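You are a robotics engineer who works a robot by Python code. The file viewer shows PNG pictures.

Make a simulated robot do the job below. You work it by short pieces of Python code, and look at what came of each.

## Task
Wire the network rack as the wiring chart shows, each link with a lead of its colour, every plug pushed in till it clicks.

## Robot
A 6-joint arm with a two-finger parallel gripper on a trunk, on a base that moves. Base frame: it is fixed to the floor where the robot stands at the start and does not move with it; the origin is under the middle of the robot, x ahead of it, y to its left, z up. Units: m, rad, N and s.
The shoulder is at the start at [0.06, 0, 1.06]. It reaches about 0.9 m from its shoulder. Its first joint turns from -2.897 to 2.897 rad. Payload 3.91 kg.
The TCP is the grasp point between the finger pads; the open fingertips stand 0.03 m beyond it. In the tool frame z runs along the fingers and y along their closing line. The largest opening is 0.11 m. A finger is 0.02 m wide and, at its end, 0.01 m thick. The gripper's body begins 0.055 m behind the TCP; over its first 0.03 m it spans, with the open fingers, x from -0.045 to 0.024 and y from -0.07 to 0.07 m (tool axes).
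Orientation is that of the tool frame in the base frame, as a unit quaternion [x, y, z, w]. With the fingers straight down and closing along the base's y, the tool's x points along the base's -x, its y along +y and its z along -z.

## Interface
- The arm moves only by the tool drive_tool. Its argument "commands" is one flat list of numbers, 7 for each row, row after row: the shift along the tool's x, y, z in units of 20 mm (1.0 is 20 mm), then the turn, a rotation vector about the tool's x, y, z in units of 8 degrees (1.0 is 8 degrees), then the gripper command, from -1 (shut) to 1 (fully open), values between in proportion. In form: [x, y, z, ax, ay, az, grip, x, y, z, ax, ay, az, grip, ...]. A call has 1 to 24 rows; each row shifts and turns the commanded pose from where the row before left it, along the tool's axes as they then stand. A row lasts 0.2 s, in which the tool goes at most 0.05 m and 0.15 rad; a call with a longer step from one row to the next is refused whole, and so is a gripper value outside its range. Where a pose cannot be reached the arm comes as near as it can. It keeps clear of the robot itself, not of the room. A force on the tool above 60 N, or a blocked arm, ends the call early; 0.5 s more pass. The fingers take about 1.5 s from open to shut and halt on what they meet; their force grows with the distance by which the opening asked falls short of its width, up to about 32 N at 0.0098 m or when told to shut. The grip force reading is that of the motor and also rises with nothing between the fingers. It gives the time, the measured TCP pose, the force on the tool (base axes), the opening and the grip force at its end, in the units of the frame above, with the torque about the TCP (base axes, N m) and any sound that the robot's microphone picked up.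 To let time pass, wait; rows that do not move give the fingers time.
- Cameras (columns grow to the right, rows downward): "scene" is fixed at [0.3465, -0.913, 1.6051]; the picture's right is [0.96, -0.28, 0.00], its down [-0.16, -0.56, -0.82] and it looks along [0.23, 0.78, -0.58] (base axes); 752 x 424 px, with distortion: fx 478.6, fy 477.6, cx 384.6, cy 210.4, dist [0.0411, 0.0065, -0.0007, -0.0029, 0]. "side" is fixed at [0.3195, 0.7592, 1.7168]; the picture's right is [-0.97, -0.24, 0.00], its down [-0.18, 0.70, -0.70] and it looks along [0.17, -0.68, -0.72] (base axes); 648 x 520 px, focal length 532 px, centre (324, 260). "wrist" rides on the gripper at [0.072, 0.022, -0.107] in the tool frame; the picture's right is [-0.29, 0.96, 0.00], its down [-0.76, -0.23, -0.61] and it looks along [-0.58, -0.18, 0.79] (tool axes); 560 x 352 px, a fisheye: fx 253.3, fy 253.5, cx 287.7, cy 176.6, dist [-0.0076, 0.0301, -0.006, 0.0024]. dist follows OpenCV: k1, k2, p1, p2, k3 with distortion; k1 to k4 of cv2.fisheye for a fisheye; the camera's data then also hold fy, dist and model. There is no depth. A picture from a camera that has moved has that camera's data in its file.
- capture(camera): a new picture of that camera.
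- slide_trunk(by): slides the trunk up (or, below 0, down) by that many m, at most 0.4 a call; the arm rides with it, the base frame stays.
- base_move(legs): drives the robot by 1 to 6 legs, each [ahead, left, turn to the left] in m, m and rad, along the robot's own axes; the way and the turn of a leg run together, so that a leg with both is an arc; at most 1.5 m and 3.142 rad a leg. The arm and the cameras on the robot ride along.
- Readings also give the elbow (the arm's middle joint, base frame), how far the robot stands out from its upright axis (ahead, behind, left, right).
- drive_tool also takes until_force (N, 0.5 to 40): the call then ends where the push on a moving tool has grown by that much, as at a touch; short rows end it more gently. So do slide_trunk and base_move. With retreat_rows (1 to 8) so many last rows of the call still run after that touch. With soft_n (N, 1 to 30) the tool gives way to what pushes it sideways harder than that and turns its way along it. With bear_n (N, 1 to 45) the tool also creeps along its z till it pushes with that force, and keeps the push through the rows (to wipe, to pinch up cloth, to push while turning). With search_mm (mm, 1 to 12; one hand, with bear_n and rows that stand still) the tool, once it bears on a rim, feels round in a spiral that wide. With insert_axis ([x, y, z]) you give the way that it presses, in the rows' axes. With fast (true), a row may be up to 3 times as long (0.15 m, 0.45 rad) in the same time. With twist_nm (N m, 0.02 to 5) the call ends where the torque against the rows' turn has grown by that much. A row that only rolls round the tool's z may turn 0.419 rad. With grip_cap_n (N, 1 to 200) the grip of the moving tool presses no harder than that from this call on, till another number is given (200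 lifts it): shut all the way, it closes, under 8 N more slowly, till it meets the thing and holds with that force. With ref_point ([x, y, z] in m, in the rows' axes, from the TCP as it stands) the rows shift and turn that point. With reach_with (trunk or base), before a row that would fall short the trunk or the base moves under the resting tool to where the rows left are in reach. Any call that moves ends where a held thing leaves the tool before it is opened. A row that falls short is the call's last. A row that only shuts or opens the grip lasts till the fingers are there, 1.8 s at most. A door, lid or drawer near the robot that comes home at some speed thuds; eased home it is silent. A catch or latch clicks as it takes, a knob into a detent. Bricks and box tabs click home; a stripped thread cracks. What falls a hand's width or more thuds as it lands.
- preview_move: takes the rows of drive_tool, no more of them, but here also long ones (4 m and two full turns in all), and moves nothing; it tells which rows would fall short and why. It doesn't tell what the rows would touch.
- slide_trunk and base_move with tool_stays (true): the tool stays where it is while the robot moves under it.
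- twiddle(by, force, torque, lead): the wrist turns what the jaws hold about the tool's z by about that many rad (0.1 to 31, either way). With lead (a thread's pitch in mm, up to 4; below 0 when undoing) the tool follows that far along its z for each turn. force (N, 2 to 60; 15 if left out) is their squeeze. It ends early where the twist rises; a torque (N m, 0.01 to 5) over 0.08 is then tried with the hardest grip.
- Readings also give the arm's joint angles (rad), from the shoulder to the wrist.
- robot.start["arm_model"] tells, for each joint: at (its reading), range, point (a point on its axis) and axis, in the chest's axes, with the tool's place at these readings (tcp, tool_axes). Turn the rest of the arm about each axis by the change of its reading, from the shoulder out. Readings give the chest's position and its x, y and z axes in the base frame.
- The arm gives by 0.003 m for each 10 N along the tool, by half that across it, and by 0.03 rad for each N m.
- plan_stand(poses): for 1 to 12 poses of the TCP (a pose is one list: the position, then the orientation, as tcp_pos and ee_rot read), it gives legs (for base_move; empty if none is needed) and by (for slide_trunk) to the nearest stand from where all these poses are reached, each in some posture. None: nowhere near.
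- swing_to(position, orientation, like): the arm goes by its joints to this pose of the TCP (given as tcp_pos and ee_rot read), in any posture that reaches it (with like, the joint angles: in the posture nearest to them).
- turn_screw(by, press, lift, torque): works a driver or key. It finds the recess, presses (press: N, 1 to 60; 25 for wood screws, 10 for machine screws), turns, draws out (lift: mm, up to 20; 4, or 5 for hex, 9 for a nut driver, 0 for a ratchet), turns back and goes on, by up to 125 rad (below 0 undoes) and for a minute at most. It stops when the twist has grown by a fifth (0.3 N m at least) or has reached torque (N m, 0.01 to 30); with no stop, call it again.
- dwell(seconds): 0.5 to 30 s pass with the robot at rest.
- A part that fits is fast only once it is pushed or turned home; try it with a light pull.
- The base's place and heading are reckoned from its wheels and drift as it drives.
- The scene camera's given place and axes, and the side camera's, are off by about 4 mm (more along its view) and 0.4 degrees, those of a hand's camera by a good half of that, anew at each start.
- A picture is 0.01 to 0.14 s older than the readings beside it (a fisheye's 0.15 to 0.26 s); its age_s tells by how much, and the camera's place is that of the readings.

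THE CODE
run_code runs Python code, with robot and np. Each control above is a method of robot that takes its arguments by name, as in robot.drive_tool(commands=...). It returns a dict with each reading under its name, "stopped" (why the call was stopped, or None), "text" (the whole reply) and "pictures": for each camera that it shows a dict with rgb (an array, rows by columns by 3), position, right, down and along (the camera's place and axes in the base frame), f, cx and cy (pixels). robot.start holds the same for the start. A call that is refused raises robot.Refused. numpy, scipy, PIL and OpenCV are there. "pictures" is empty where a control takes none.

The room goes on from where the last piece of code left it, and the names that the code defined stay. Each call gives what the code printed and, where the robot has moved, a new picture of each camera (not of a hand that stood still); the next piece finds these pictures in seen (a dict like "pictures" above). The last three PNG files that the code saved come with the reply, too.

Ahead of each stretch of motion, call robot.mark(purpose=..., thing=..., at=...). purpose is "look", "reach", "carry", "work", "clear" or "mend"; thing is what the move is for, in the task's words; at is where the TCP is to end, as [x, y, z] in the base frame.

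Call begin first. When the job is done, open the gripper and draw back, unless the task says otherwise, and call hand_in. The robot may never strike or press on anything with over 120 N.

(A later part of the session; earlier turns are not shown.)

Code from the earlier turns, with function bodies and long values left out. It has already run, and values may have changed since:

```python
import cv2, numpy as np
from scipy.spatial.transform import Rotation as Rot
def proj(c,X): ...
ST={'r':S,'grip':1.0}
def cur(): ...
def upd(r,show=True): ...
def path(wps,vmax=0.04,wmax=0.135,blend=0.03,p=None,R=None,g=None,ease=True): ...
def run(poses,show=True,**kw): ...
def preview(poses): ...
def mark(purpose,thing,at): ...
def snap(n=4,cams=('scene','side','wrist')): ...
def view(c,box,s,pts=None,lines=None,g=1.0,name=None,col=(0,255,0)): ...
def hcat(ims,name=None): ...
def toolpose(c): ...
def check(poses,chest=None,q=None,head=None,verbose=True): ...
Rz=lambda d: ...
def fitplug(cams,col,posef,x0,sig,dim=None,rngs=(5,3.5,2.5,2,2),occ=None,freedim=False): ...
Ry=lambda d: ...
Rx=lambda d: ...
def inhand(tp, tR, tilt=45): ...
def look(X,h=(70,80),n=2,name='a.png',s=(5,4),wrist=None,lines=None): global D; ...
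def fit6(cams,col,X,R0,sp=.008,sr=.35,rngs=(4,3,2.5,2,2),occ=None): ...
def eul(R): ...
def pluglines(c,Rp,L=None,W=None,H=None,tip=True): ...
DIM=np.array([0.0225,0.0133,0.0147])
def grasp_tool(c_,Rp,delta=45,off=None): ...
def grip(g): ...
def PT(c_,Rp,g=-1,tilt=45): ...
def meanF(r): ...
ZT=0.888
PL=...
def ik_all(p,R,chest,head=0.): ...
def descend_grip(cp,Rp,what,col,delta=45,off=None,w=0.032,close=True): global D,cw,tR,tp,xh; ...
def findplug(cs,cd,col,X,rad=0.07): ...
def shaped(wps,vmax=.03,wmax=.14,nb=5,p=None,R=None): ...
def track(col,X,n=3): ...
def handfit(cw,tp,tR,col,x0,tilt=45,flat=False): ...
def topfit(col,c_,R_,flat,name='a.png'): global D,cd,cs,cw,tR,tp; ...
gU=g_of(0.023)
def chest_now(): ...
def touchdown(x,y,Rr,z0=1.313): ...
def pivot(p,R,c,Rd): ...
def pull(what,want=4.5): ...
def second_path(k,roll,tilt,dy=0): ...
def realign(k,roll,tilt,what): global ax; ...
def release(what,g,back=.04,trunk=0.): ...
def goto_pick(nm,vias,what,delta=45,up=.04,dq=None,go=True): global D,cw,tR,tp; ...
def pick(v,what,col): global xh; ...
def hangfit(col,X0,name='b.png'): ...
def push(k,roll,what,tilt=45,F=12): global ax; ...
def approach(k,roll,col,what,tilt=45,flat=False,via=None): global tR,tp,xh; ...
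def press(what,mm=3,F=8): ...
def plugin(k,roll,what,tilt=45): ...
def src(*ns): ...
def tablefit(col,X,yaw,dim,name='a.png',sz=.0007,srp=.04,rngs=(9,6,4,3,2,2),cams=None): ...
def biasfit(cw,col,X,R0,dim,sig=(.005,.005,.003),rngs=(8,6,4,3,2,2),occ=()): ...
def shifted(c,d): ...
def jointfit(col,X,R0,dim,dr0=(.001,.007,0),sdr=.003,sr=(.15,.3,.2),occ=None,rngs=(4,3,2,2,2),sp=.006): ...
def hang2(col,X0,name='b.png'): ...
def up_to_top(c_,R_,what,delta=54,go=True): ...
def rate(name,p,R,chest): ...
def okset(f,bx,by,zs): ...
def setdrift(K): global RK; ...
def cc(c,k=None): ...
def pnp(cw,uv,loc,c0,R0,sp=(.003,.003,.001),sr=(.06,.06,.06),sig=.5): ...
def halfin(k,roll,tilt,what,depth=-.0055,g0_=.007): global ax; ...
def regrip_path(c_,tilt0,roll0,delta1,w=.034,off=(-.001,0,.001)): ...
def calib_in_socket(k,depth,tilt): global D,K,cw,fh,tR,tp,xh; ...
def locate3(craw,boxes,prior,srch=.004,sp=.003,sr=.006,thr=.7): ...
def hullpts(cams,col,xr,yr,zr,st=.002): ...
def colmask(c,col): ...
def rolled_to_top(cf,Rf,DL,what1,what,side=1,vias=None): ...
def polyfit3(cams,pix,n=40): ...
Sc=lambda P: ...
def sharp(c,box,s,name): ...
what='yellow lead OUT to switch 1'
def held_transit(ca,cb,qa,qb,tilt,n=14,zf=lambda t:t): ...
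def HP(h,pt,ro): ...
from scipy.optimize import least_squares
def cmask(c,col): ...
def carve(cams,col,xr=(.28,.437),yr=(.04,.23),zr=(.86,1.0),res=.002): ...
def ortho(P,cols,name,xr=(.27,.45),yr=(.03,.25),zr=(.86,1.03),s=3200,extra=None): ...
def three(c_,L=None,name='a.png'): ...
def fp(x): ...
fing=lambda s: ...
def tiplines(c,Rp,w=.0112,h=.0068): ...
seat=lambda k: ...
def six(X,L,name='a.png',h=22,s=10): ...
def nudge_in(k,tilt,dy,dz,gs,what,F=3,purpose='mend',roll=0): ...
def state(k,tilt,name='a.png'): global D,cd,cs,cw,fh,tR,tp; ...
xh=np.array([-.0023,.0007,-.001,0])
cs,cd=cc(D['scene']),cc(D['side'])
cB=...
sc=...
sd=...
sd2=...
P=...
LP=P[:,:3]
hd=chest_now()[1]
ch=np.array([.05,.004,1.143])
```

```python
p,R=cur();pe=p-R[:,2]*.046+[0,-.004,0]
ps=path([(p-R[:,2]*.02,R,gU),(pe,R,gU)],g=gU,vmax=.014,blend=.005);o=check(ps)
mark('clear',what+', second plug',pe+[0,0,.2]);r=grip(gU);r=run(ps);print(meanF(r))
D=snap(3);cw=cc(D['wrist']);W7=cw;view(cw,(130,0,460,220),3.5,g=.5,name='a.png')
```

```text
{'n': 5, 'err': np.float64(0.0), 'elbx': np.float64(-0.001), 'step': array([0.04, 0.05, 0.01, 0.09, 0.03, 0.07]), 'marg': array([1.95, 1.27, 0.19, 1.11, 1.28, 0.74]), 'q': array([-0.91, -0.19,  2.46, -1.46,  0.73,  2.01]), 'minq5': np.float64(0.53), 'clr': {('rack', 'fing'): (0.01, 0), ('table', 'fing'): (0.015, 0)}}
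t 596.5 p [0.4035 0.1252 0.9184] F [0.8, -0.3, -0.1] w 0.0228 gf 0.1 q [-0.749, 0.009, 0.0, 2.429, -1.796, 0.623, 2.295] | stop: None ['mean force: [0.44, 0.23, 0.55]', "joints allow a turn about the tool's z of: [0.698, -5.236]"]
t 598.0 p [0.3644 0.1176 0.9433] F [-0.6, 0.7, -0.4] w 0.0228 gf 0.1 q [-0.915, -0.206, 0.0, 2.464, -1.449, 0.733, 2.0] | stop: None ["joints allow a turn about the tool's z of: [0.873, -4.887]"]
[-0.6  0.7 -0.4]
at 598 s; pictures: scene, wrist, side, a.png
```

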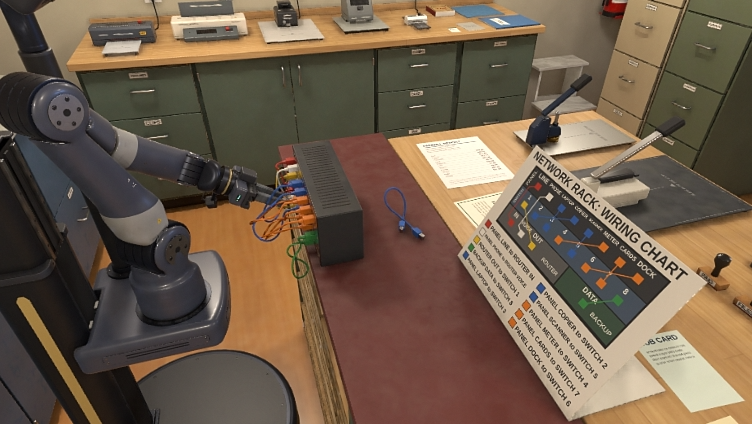

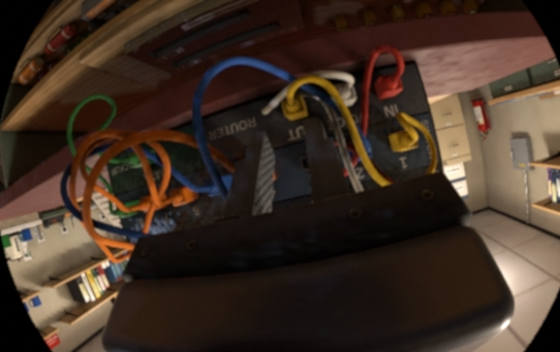

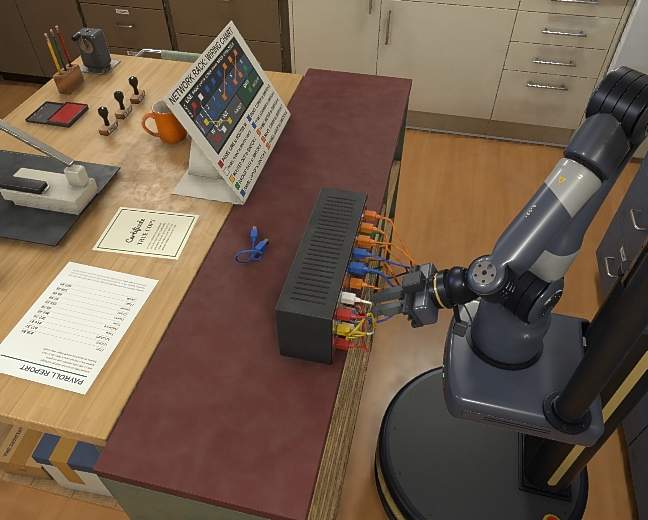

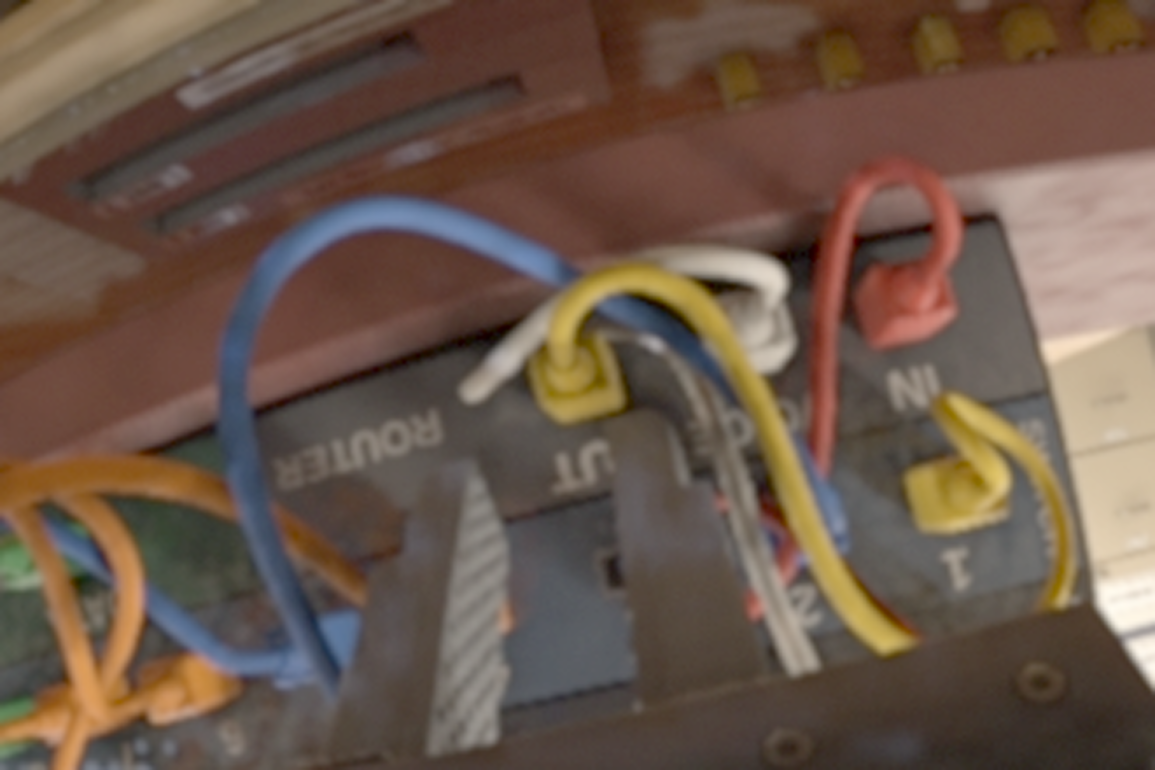

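```python
r=upd(robot.slide_trunk(by=.2));print(r['chest position'])
D=snap(3);cw,cs,cd=cc(D['wrist']),cc(D['scene']),cc(D['side']);W8=cw
hcat([view(cs,(245,150,320,245),7,g=.8),view(cd,(330,240,430,355),6,g=.8)],'a.png')
what='blue lead LAPTOP to switch 3';DL=70;TL=20
PL['B1']=((cB[0],cB[1]),-73.4)
goto_pick('B1',[(.50,.085,1.135),(.64,0.,1.06)],what,delta=DL,go=False)
```

```text
t 600.9 p [0.3651 0.1184 1.1435] F [-0.1, 0.4, -0.6] w 0.0228 gf 0.0 q [-0.909, -0.211, 0.0, 2.461, -1.44, 0.73, 1.986] | stop: None []
[0.0489, 0.0033, 1.1368]
{'n': 13, 'err': np.float64(0.0), 'elbx': np.float64(0.006), 'step': array([0.09, 0.11, 0.13, 0.11, 0.02, 0.04]), 'marg': array([2.01, 1.06, 0.25, 1.45, 1.05, 1.02]), 'q': array([-0.05,  1.  ,  1.15, -0.42,  0.96,  1.58]), 'minq5': np.float64(0.64), 'clr': {}}
at grasp [-0.04  1.08  1.14 -0.44  0.89  1.6 ] {('table', 'fing'): (0.004, 0)} 0.0
NOT RUN
at 601 s; pictures: scene, wrist, side, a.png
```

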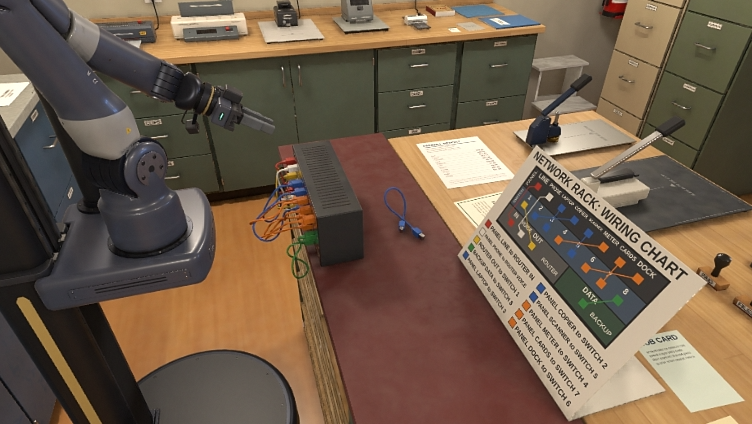

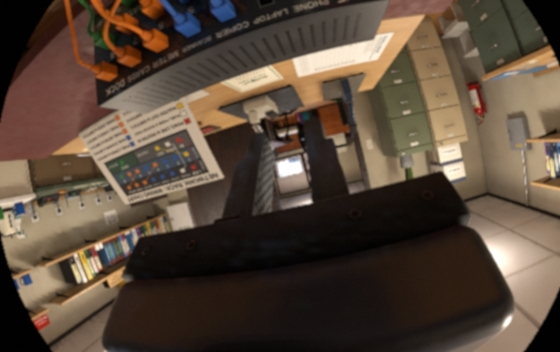

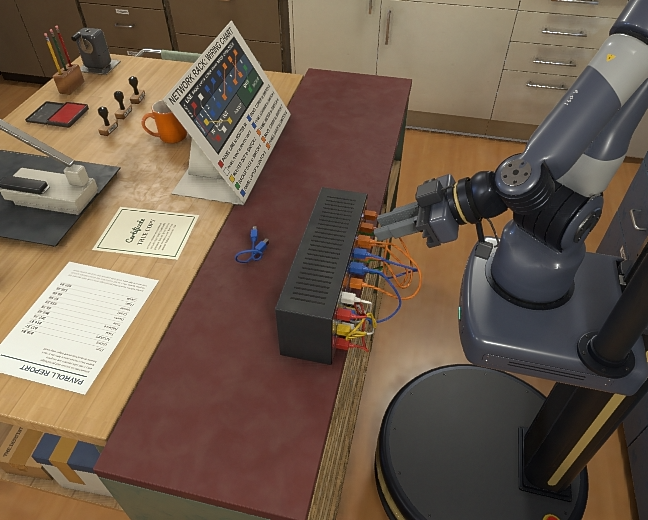

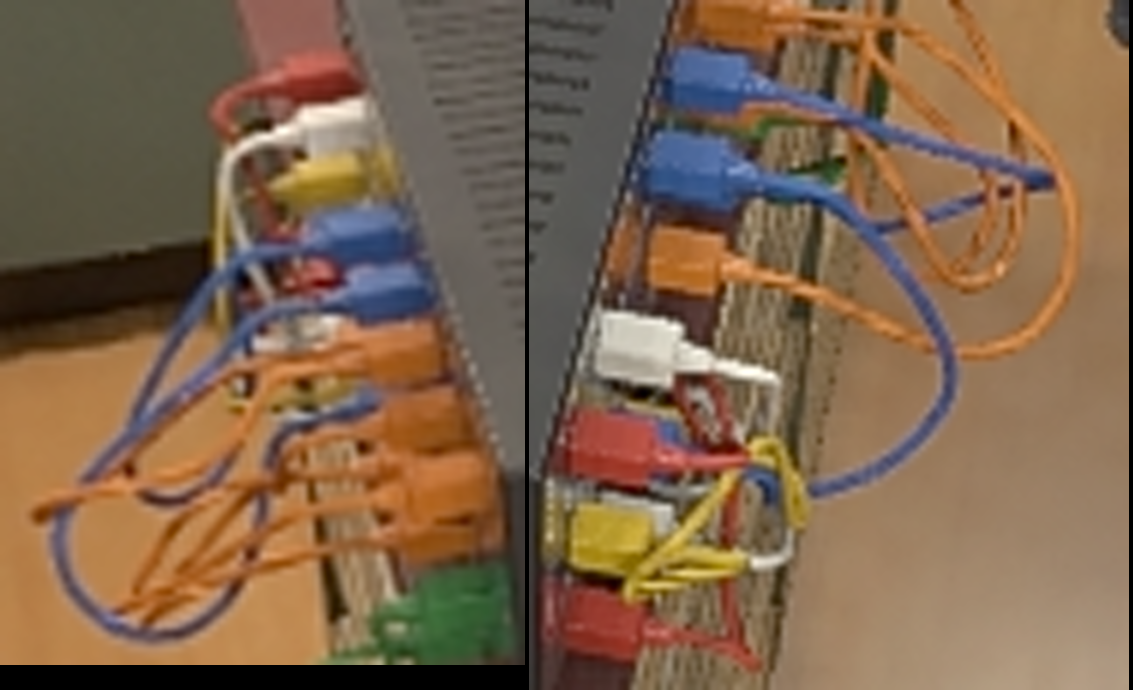

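```python
ok=goto_pick('B1',[(.50,.085,1.135),(.645,-.005,1.06)],what,delta=DL)
c0=np.r_[cB[:2],ZT]
pf=lambda x:(np.array([x[0],x[1],ZT+.0003]),Rz(x[2])@Ry(x[3])@Rx(x[4]))
x,o=fitplug([cw],'blue',pf,[c0[0],c0[1],-73.4,-2,0],[.005,.005,5,2,3],rngs=(7,5,4,3,2,2));print(x,o['med'],o['n'],x[:2]-c0[:2]);cp,Rp=pf(x)
u=proj(cw,cp)[0]
hcat([view(cw,(u[0]-60,u[1]-60,u[0]+60,u[1]+40),5,g=.7,lines=L) for L in(pluglines(cp,Rp),None)],'a.png')
```

```text
{'n': 13, 'err': np.float64(0.0), 'elbx': np.float64(0.006), 'step': array([0.09, 0.11, 0.13, 0.11, 0.03, 0.04]), 'marg': array([2.01, 1.06, 0.25, 1.45, 1.05, 1.02]), 'q': array([-0.05,  1.  ,  1.15, -0.42,  0.96,  1.58]), 'minq5': np.float64(0.64), 'clr': {}}
at grasp [-0.04  1.08  1.14 -0.44  0.89  1.6 ] {('table', 'fing'): (0.004, 0)} 0.0
t 604.5 p [ 0.685  -0.028   0.9577] F [0.4, 0.0, 0.3] w 0.032 gf 0.1 q [-0.052, 1.0, 0.0, 1.15, -0.422, 0.955, 1.581] | stop: None ["joints allow a turn about the tool's z of: [1.396, -4.538]"]
[  0.6915  -0.0479 -74.4725   5.1255  -0.4666] 0.044173783551945 [56] [ 0.0032 -0.0022]
at 605 s; pictures: scene, wrist, side, a.png
```

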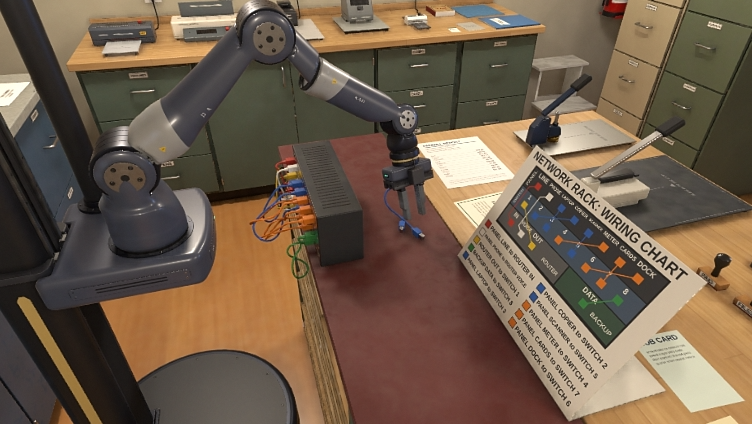

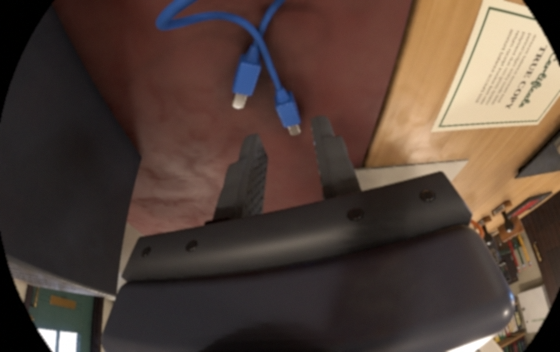

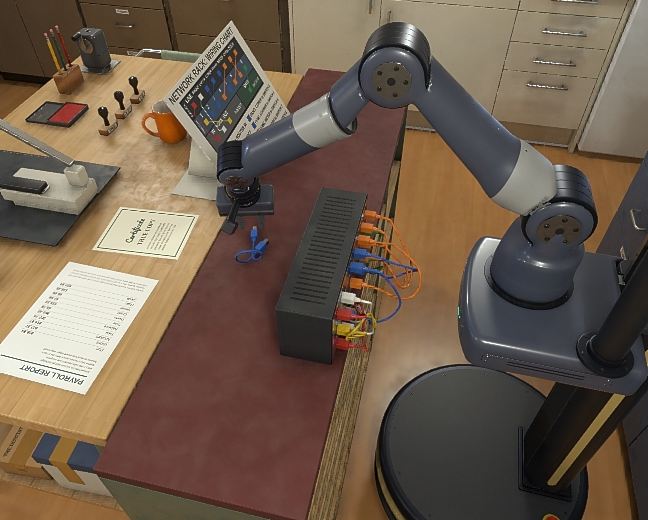

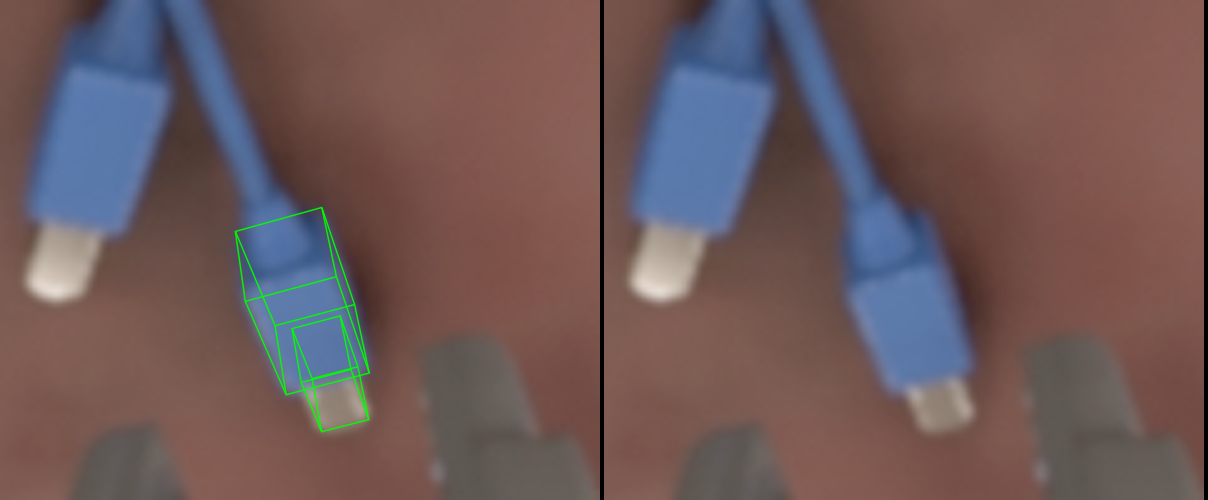

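```python
cp=np.array([.6914,-.0476,ZT+.0005]);Rp=Rz(-74.5)
r=descend_grip(cp,Rp,what,'blue',delta=DL,off=np.array([0,0,.0003]))
D=snap(4,('wrist',));cw=cc(D['wrist']);tp,tR=toolpose(D['wrist'])
xh=handfit(cw,tp,tR,'blue',xh,TL);fh=inhand(tp,tR,TL);c_,R_=fh(xh);u=proj(cw,c_)[0]
view(cw,(u[0]-45,u[1]-45,u[0]+45,u[1]+40),6,g=.7,lines=pluglines(c_,R_,tip=False),name='a.png');print(c_)
```

```text
{('table', 'fing'): (0.003, 3)} 0.0
t 606.1 p [ 0.6858 -0.0353  0.9182] F [0.1, 0.0, -0.7] w 0.032 gf 0.1 q [-0.033, 1.079, 0.0, 1.131, -0.433, 0.899, 1.613] | stop: None ["joints allow a turn about the tool's z of: [1.396, -4.538]"]
t 606.9 p [ 0.6875 -0.0368  0.9182] F [0.4, -0.8, -0.8] w 0.0128 gf 32.4 q [-0.033, 1.08, 0.0, 1.131, -0.433, 0.899, 1.613] | stop: None ['mean force: [-0.05, -0.1, 0.12]', "joints allow a turn about the tool's z of: [1.396, -4.538]"]
xh [-0.      0.0008  0.0004  0.    ] edge bias px -0.49 19
[ 0.6907 -0.0468  0.8904]
at 607 s; pictures: scene, wrist, side, a.png
```

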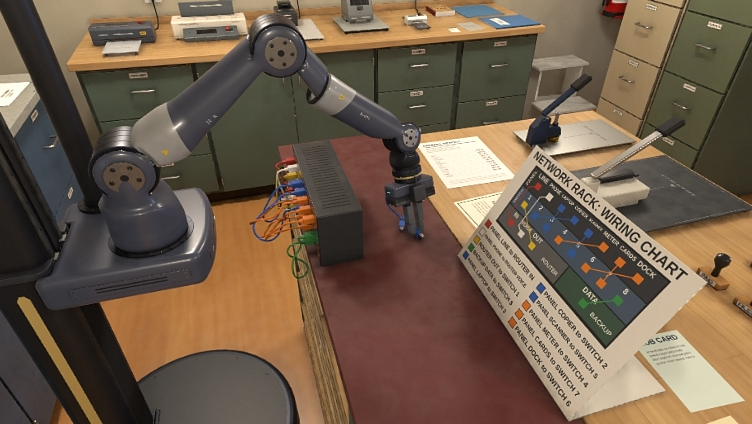

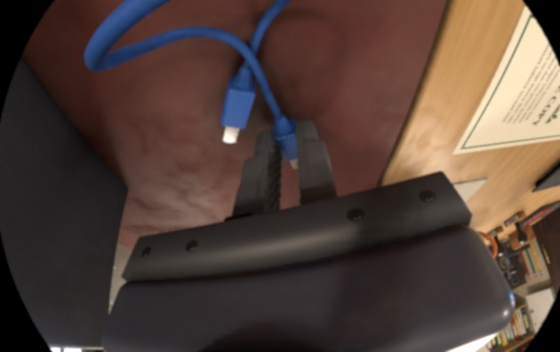

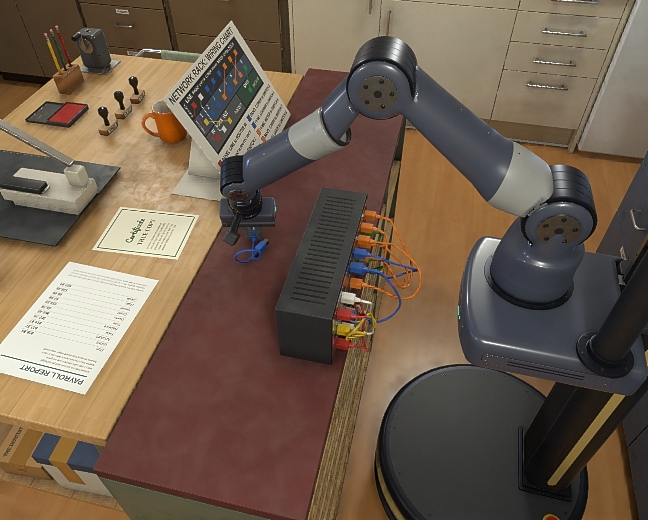

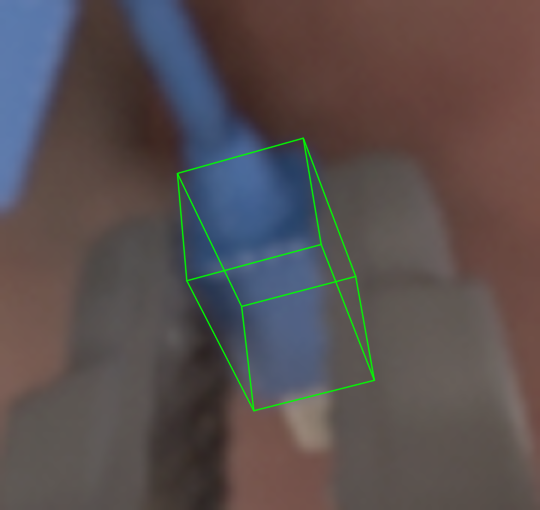

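```python
xh=np.array([0,-.0005,-.0002,0])
W=[([.688,-.048,.93],HP(-76,0,0)),([.672,-.055,1.06],HP(-88,0,6)),([.652,-.05,1.18],HP(-100,0,14)),([.615,-.018,1.285],HP(-108,0,22)),([.565,.045,1.338],HP(-109,0,22)),([.502,.117,1.342],HP(-105,0,15))]
wps=[PT(c,R,-1,TL) for c,R in W]
ps=shaped(wps,vmax=.03,wmax=.14);o=check(ps);print(o['Q'][::2].round(2));preview(ps)
```

```text
{'n': 24, 'err': np.float64(0.0), 'elbx': np.float64(0.131), 'step': array([0.06, 0.06, 0.02, 0.02, 0.06, 0.05]), 'marg': array([2.36, 0.99, 0.96, 2.36, 0.12, 0.74]), 'q': array([-0.51,  0.31,  0.99, -0.45,  1.89,  2.27]), 'minq5': np.float64(0.82), 'clr': {('table', 'fing'): (0.011, 0)}}
[[-0.03  1.08  1.13 -0.43  0.9   1.61]
 [-0.03  1.05  1.13 -0.43  0.93  1.61]
 [-0.03  0.97  1.15 -0.41  0.99  1.64]
 [-0.03  0.85  1.16 -0.4   1.07  1.69]
 [-0.03  0.75  1.16 -0.39  1.16  1.76]
 [-0.04  0.65  1.14 -0.4   1.25  1.85]
 [-0.07  0.56  1.11 -0.42  1.34  1.94]
 [-0.11  0.48  1.08 -0.45  1.43  2.04]
 [-0.19  0.41  1.05 -0.48  1.54  2.12]
 [-0.28  0.36  1.01 -0.5   1.66  2.18]
 [-0.39  0.33  1.   -0.49  1.78  2.22]
 [-0.47  0.31  0.99 -0.47  1.86  2.25]
 [-0.51  0.31  0.99 -0.45  1.89  2.27]]
24 every row is in reach
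at 607 s; pictures: scene, wrist, side
```

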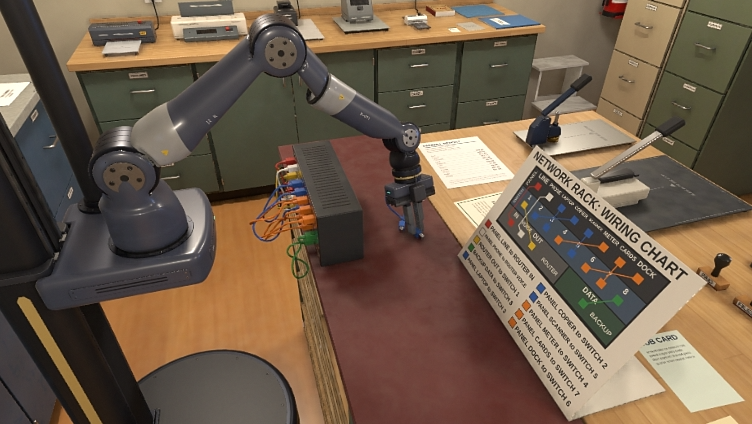

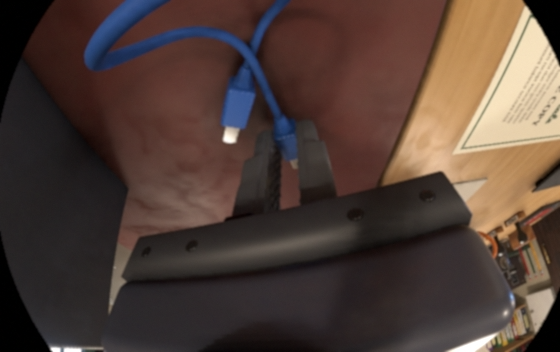

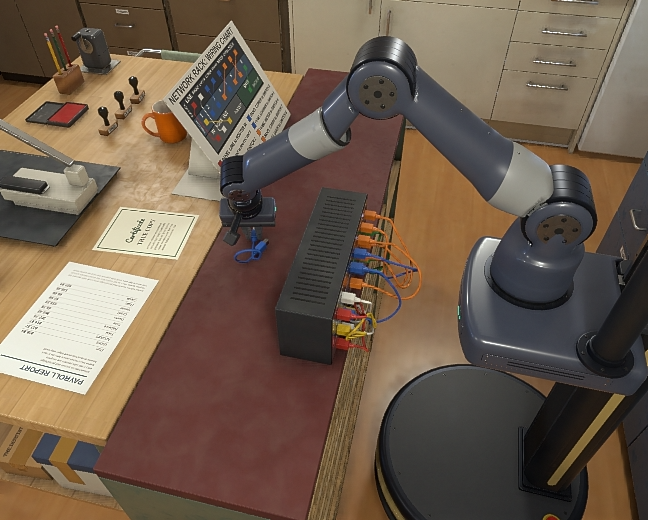

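```python
mark('carry',what,ps[-1][0]);r=run(ps);r=upd(robot.dwell(seconds=1.5),False)
look(np.array([.515,.15,1.17]),h=(70,110),s=(4,3))
```

```text
t 612.2 p [0.4977 0.1296 1.3681] F [0.2, 1.0, -0.1] w 0.0127 gf 31.9 q [-0.51, 0.305, 0.0, 0.998, -0.456, 1.887, 2.271] | stop: None ["joints allow a turn about the tool's z of: [0.698, -5.236]"]
boxes (253, -11, 393, 208) (209, 70, 384, 345) second starts at 564
at 614 s; pictures: scene, wrist, side, a.png
```

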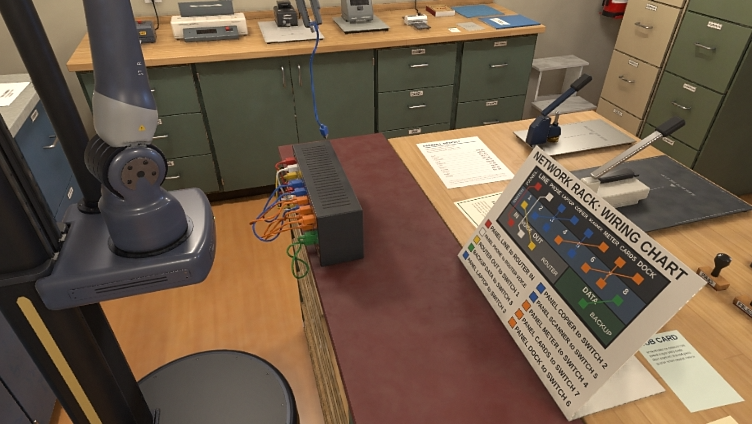

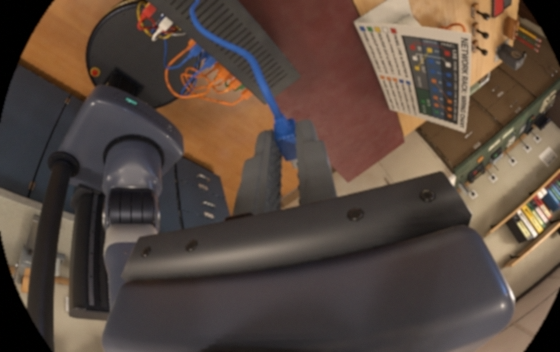

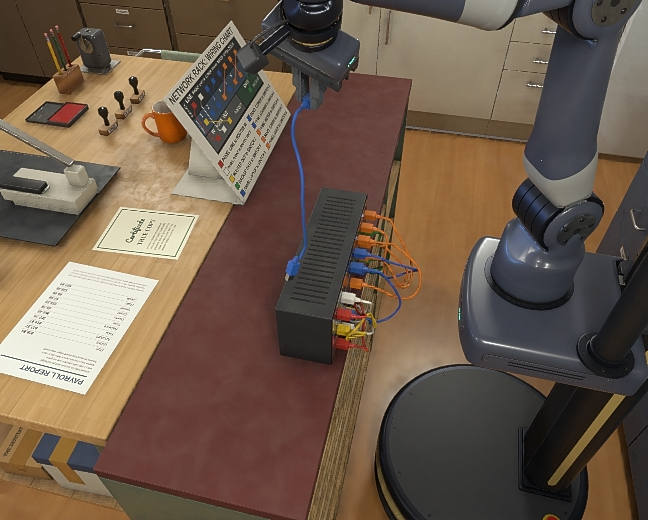

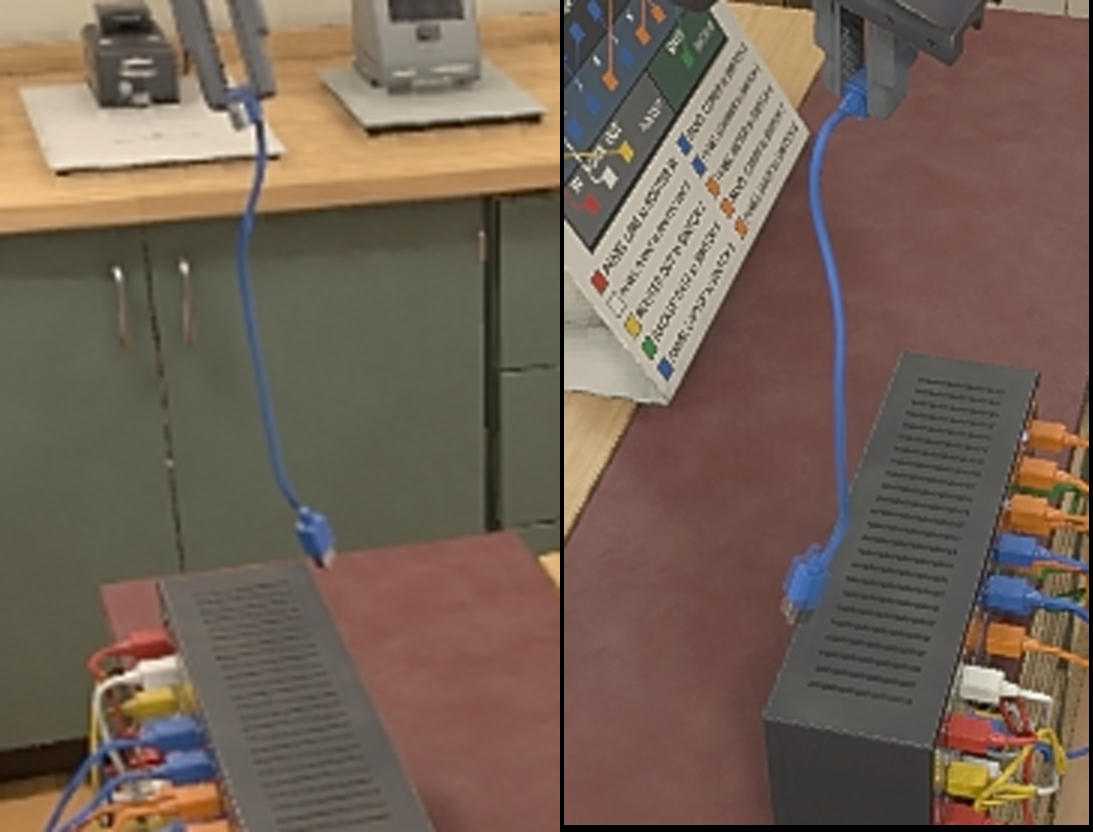

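```python
for i in range(4):
    r=upd(robot.dwell(seconds=.5),False);d=snap(1,('scene','side'));cs,cd=cc(d['scene']),cc(d['side'])
    X,e=findplug(cs,cd,'blue',np.array([.52,.17,1.07]),.04);print(r['time'],X,e)
best=[]
for a in(0,22,45,68):
    R0=Rz(10)@Ry(62)@Rx(a)
    c_,R_,o=fit6([cs,cd],'blue',X,R0,rngs=(3,2,2));print(a,c_,R_[:,0].round(2),eul(R_),round(o['med'],2),o['n']);best.append((o['med']*30-sum(o['n'])*.2,c_,R_))
_,c_,R_=min(best,key=lambda b:b[0])
ims=[]
for L in(None,pluglines(c_,R_)):
  for c in(cs,cd):
    u=proj(c,c_)[0];ims.append(view(c,(u[0]-14,u[1]-16,u[0]+14,u[1]+16),12,g=.7,lines=L))
hcat(ims,'a.png')
```

```text
617.5 [0.5173 0.1716 1.072 ] [0.2669 0.4031]
618.0 [0.5173 0.1716 1.072 ] [0.2669 0.4031]
618.5 [0.5173 0.1716 1.072 ] [0.2669 0.4031]
619.0 [0.5173 0.1716 1.072 ] [0.2669 0.4031]
0 [0.5172 0.1717 1.0705] [ 0.27  0.3  -0.91] [48.  66.  14.8] 0.1 [15, 26]
22 [0.5172 0.1718 1.0703] [ 0.24  0.25 -0.94] [45.9 69.7 70.8] 0.08 [15, 25]
45 [0.5173 0.1718 1.0704] [ 0.25  0.24 -0.94] [44.2 69.7 72.5] 0.11 [15, 25]
68 [0.5172 0.1717 1.0707] [ 0.24  0.32 -0.92] [ 52.3  66.4 100.2] 0.14 [16, 25]
at 619 s; pictures: scene, wrist, side, a.png
```

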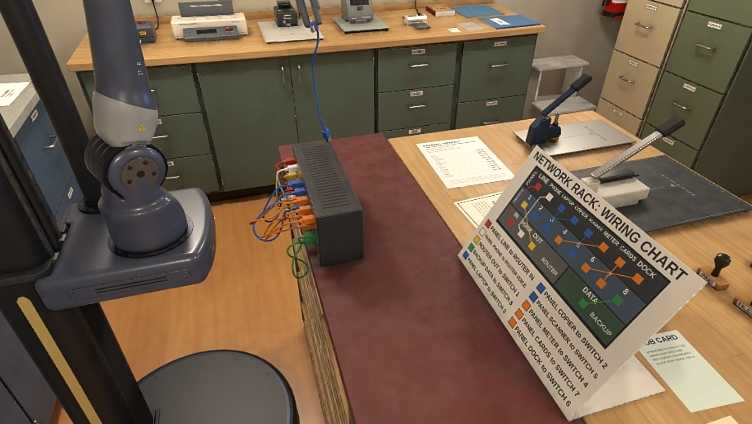

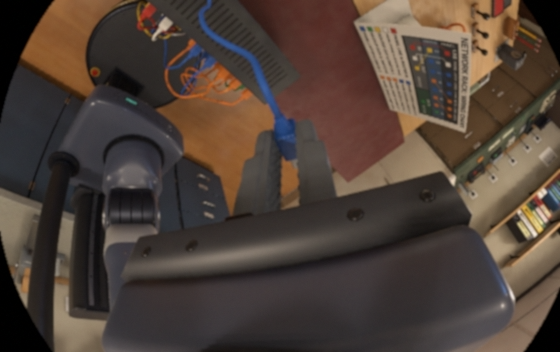

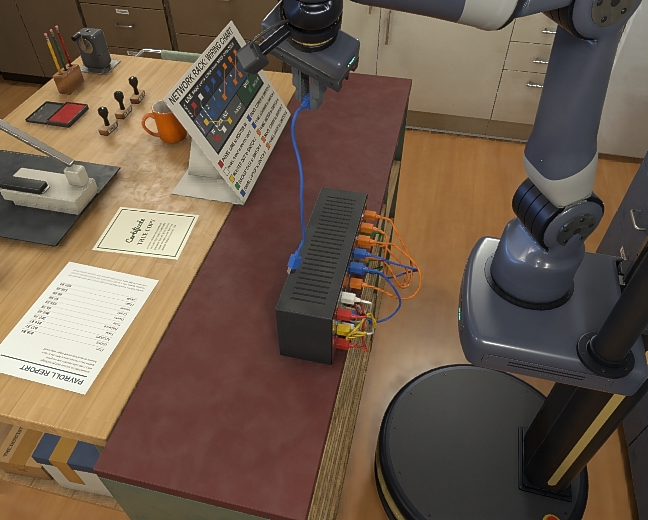

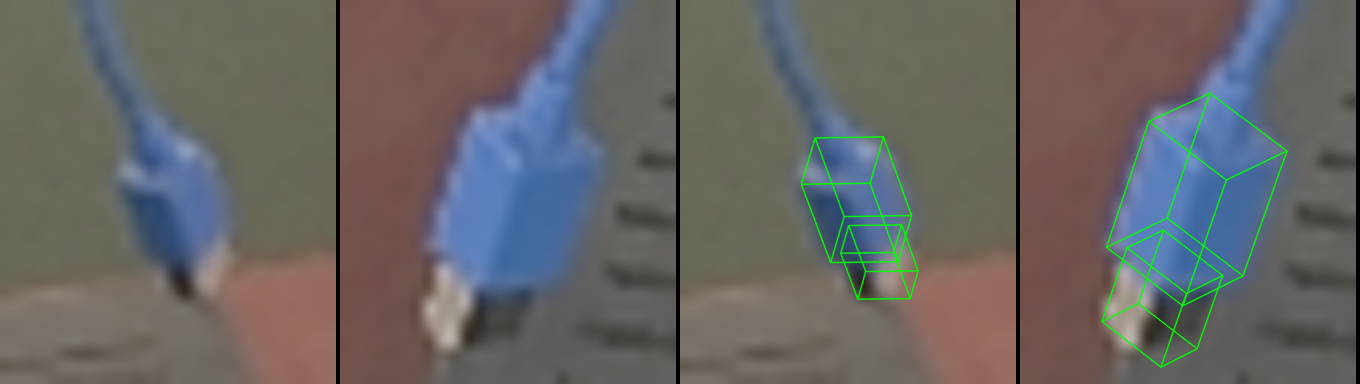

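```python
D=snap(6);cs,cd,cw=cc(D['scene']),cc(D['side']),cc(D['wrist']);tp,tR=toolpose(D['wrist']);cP,RP=inhand(tp,tR,TL)(xh);print(cP,eul(RP))
def trace(c,y0,y1,x0,w=7):
    f=c['rgb'].astype(float);b=np.clip((f[...,2]-np.maximum(f[...,0],f[...,1]*.95))/(f.sum(2)+30)-.04,0,None);out=[];x=x0
    for y in range(y0,y1):
        xs=np.arange(int(x)-w,int(x)+w+1);ww=b[y,xs]
        if ww.sum()>.02: x=(xs*ww).sum()/ww.sum();out.append((x,y))
    return np.array(out)
ts=trace(cs,36,127,318);td=trace(cd,110,252,299,5)
P=polyfit3([cs,cd],[ts,td]);print(P[:,3].mean());print(P[::9].round(3))
u=proj(cs,X)[0];v=proj(cd,X)[0]
a=view(cs,(u[0]-12,u[1]-14,u[0]+12,u[1]+14),22,g=.7);b=view(cd,(v[0]-15,v[1]-17,v[0]+15,v[1]+18),18,g=.7);hcat([a,b],'a.png')
view(cw,(170,0,320,170),5,g=.6,name='b.png')
```

```text
[0.5023 0.1167 1.341 ] [-105.1   -0.4   15.2]
0.0016328037706722328
[[0.513 0.117 1.319 0.011]
 [0.515 0.143 1.311 0.008]
 [0.512 0.159 1.297 0.   ]
 [0.506 0.164 1.275 0.   ]
 [0.5   0.171 1.254 0.001]
 [0.498 0.179 1.231 0.   ]
 [0.498 0.179 1.206 0.   ]
 [0.499 0.176 1.183 0.   ]
 [0.5   0.172 1.16  0.   ]
 [0.501 0.167 1.136 0.001]
 [0.504 0.165 1.11  0.001]]
at 619 s; pictures: a.png, b.png
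```

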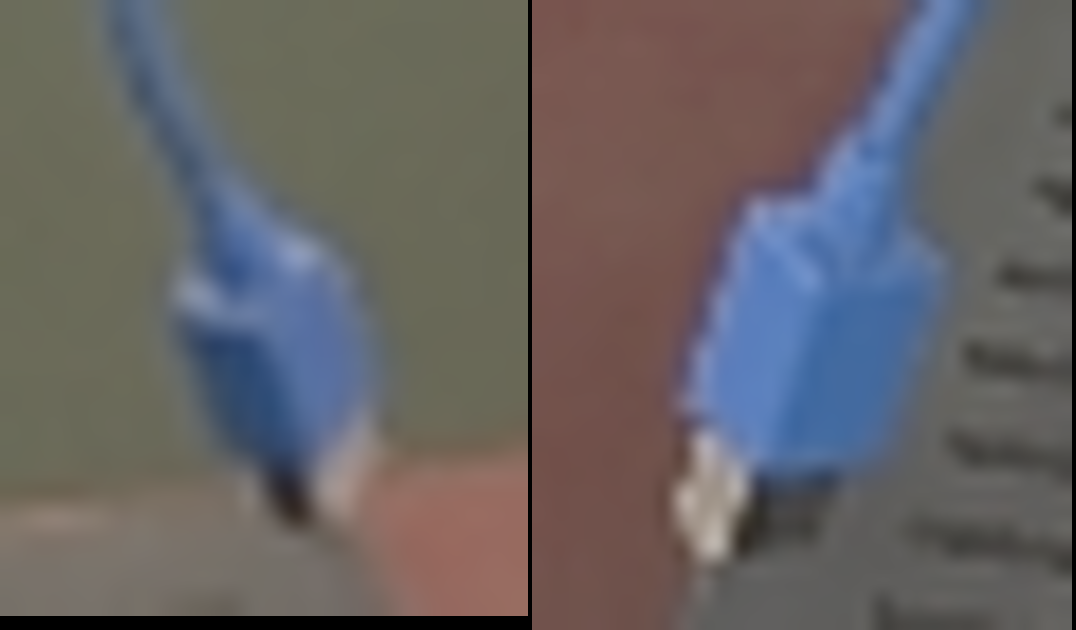

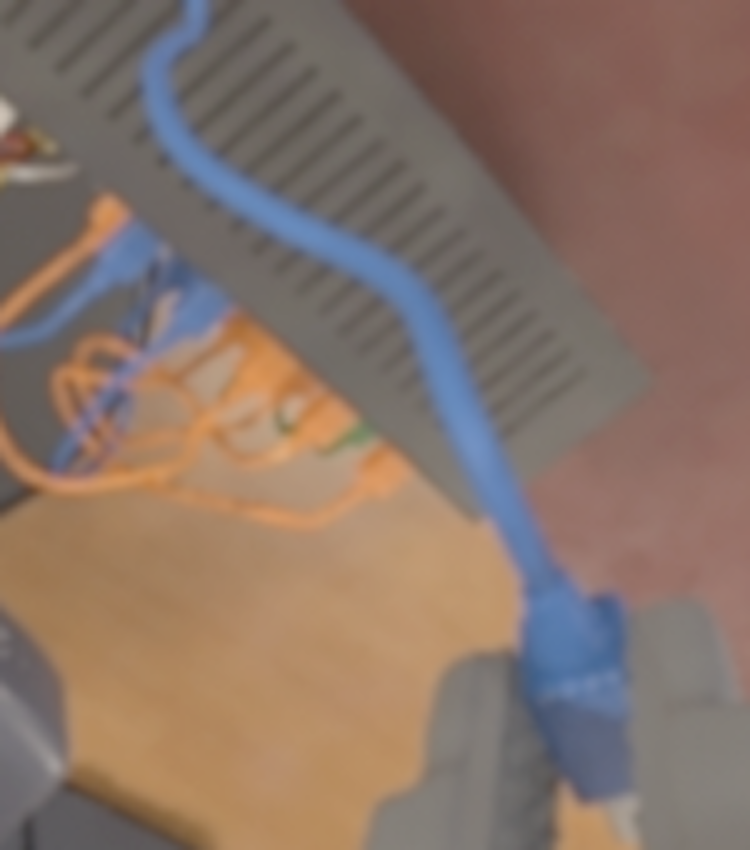

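```python
u=proj(cs,X)[0];v=proj(cd,X)[0]
o1=np.array([int(u[0]-12),int(u[1]-14)]);o2=np.array([int(v[0]-15),int(v[1]-17)])
ps_=(np.array([(255,325),(320,465),(180,305),(250,468),(335,255),(375,400)])+.5)/22-.5+o1
pd_=(np.array([(815,285),(755,465),(755,205),(685,410),(940,270),(885,450)])-[532,0]+.5)/18-.5+o2
import itertools
C8=np.array(list(itertools.product((-.5,.5),repeat=3)))
res=[]
for a in range(0,180,30):
    R0=Rz(45)@Ry(68)@Rx(a);x=np.r_[X,0,0,0]
    def f(x):
        R_=R0@Rot.from_rotvec(x[3:]).as_matrix();Pc=C8*DIM@R_.T+x[:3];r=[]
        for c,pp in((cs,ps_),(cd,pd_)):
            U=proj(c,Pc);r+=[(U[np.argmin(np.linalg.norm(U-q,axis=1))]-q) for q in pp]
        return np.ravel(r)
    s=least_squares(f,x,x_scale=[.001]*3+[.1]*3);R_=R0@Rot.from_rotvec(s.x[3:]).as_matrix();res.append((s.cost,s.x[:3],R_));print(a,round(s.cost,2),R_[:,0].round(2),'wide dir',R_[:,2].round(2),np.degrees(np.arctan2(R_[1,2],R_[0,2])).round(0))
_,cQ,RQ=min(res,key=lambda r:r[0])
def transport(pts,R0):
    from scipy.interpolate import splprep,splev
    tck,_=splprep(np.array(pts).T,s=len(pts)*.0008**2,k=3);T=np.array(splev(np.linspace(0,1,200),tck,der=1)).T;T/=np.linalg.norm(T,axis=1)[:,None]
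    return T
def carry(T,R):
    t=-R[:,0];u=R[:,2]
    for tn in T:
        ax_=np.cross(t,tn);s=np.linalg.norm(ax_)
        if s>1e-9: u=Rot.from_rotvec(ax_/s*np.arctan2(s,t@tn)).apply(u)
        t=tn
    return u
pts=[cP-RP[:,0]*.011,cP-RP[:,0]*.023]+list(P[18::6,:3])+[cQ-RQ[:,0]*.023,cQ-RQ[:,0]*.011]
uQ=carry(list(transport(pts,RP))+[RQ[:,0]],RP);print('carried wide dir',uQ.round(2),'angle to measured about Q axis',np.degrees(np.arctan2(np.cross(uQ,RQ[:,2])@RQ[:,0],uQ@RQ[:,2])))
```

```text
0 3.3 [ 0.23  0.23 -0.95] wide dir [0.64 0.69 0.32] 47.0
30 3.3 [ 0.23  0.23 -0.95] wide dir [0.64 0.69 0.32] 47.0
60 6.1 [ 0.2   0.32 -0.93] wide dir [ 0.76 -0.65 -0.06] -40.0
90 5.16 [ 0.22  0.23 -0.95] wide dir [ 0.72 -0.7  -0.01] -44.0
120 7.1 [ 0.16  0.32 -0.93] wide dir [ 0.65 -0.75 -0.15] -49.0
150 3.3 [ 0.23  0.23 -0.95] wide dir [-0.64 -0.69 -0.32] -133.0
carried wide dir [-0.04  0.97  0.23] angle to measured about Q axis 43.85980469319605
at 619 s; pictures: none, as the robot has not moved
```

```python
Q0=np.array([.512,.174]);Q1=np.array([.517,.066]);W=[]
for t in np.linspace(0,1,9)[1:]:
    h=-105+210*t;ro=15-30*t;q_=Q0*(1-t)+Q1*t
    W.append((np.r_[q_+.058*np.array([np.cos(np.radians(h+5)),np.sin(np.radians(h+5))]),1.338-.006*t],HP(h,0,ro)))
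print([w[0].round(3) for w in W])
ps=shaped([PT(c,R,-1,TL) for c,R in W],vmax=.03,wmax=.148,nb=4);o=check(ps);print(o['Q'][::3].round(2));preview(ps)
```

```text
[array([0.529, 0.105, 1.337]), array([0.552, 0.104, 1.336]), array([0.568, 0.112, 1.336]), array([0.572, 0.125, 1.335]), array([0.565, 0.137, 1.334]), array([0.547, 0.142, 1.334]), array([0.523, 0.137, 1.333]), array([0.497, 0.121, 1.332])]
{'n': 29, 'err': np.float64(0.0), 'elbx': np.float64(0.077), 'step': array([0.03, 0.01, 0.02, 0.04, 0.05, 0.17]), 'marg': array([2.36, 1.6 , 0.97, 2.41, 0.14, 0.77]), 'q': array([-0.05,  0.13,  1.23,  0.39,  1.59, -1.77]), 'minq5': np.float64(1.36), 'clr': {}}
[[-0.51  0.31  1.   -0.46  1.89  2.27]
 [-0.48  0.29  1.03 -0.44  1.8   2.05]
 [-0.41  0.26  1.05 -0.36  1.67  1.59]
 [-0.35  0.26  1.05 -0.28  1.58  1.12]
 [-0.31  0.27  1.04 -0.18  1.53  0.67]
 [-0.29  0.26  1.05 -0.09  1.49  0.22]
 [-0.27  0.23  1.09  0.01  1.46 -0.22]
 [-0.23  0.19  1.14  0.12  1.45 -0.69]
 [-0.16  0.15  1.19  0.25  1.48 -1.18]
 [-0.07  0.13  1.22  0.37  1.56 -1.64]]
29 every row is in reach
at 619 s; pictures: scene, wrist, side
```

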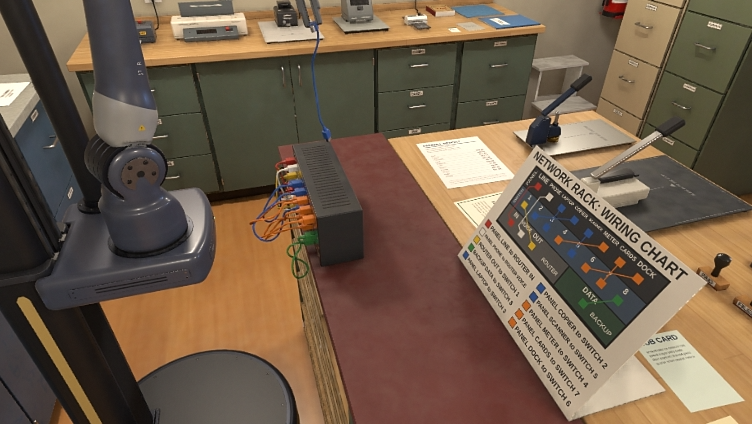

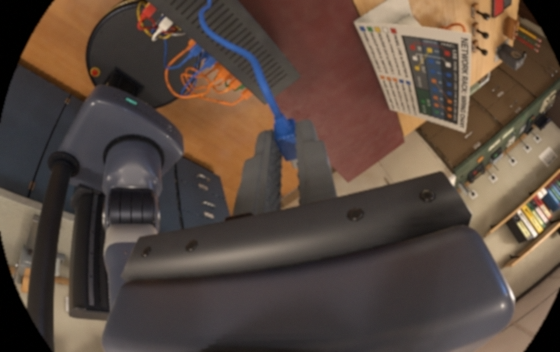

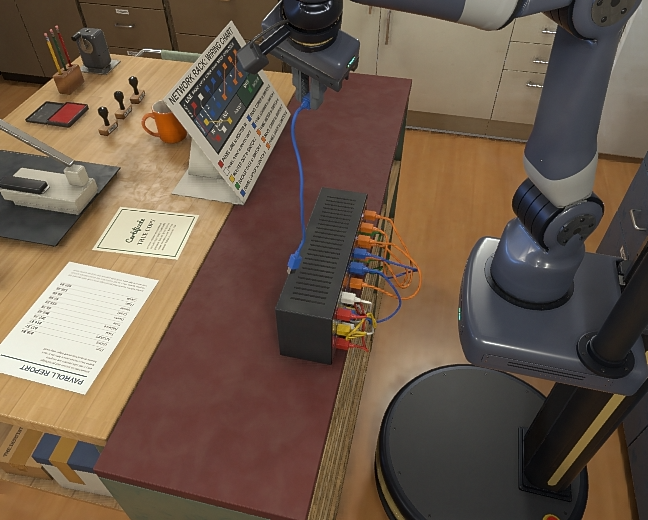

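```python
W=[]
for t in np.linspace(0,1,9)[1:]:
    h=-105+190*t;ro=15-10*t;q_=Q0*(1-t)+Q1*t
    W.append((np.r_[q_+.058*np.array([np.cos(np.radians(h+5)),np.sin(np.radians(h+5))]),1.338-.006*t],HP(h,0,ro)))
ps=shaped([PT(c,R,-1,TL) for c,R in W],vmax=.03,wmax=.148,nb=4);o=check(ps);preview(ps)
if o['err']<1e-3 and o['marg'].min()>.04:
    mark('carry',what,ps[-1][0]);r=run(ps);r=upd(robot.dwell(seconds=2.),False)
    look(np.array([.515,.08,1.17]),h=(70,110),s=(4,3),n=1)
```

```text
{'n': 26, 'err': np.float64(0.0), 'elbx': np.float64(0.102), 'step': array([0.03, 0.02, 0.03, 0.06, 0.07, 0.17]), 'marg': array([2.36, 1.67, 0.95, 2.41, 0.14, 0.76]), 'q': array([-0.08,  0.33,  0.98,  0.37,  1.84, -1.28]), 'minq5': np.float64(1.33), 'clr': {}}
26 every row is in reach
t 624.4 p [0.5205 0.1145 1.3616] F [0.0, -0.6, 1.3] w 0.0128 gf 32.1 q [-0.073, 0.314, 0.0, 0.986, 0.38, 1.81, -1.175] | stop: None ["joints allow a turn about the tool's z of: [4.189, -1.745]"]
t 625.9 p [0.5167 0.1124 1.3607] F [0.9, 0.9, -0.3] w 0.0128 gf 32.1 q [-0.073, 0.321, 0.0, 0.979, 0.379, 1.843, -1.279] | stop: None ["joints allow a turn about the tool's z of: [4.189, -1.571]"]
boxes (259, 0, 399, 220) (222, 43, 397, 318) second starts at 564
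at 628 s; pictures: scene, wrist, side, a.png
```

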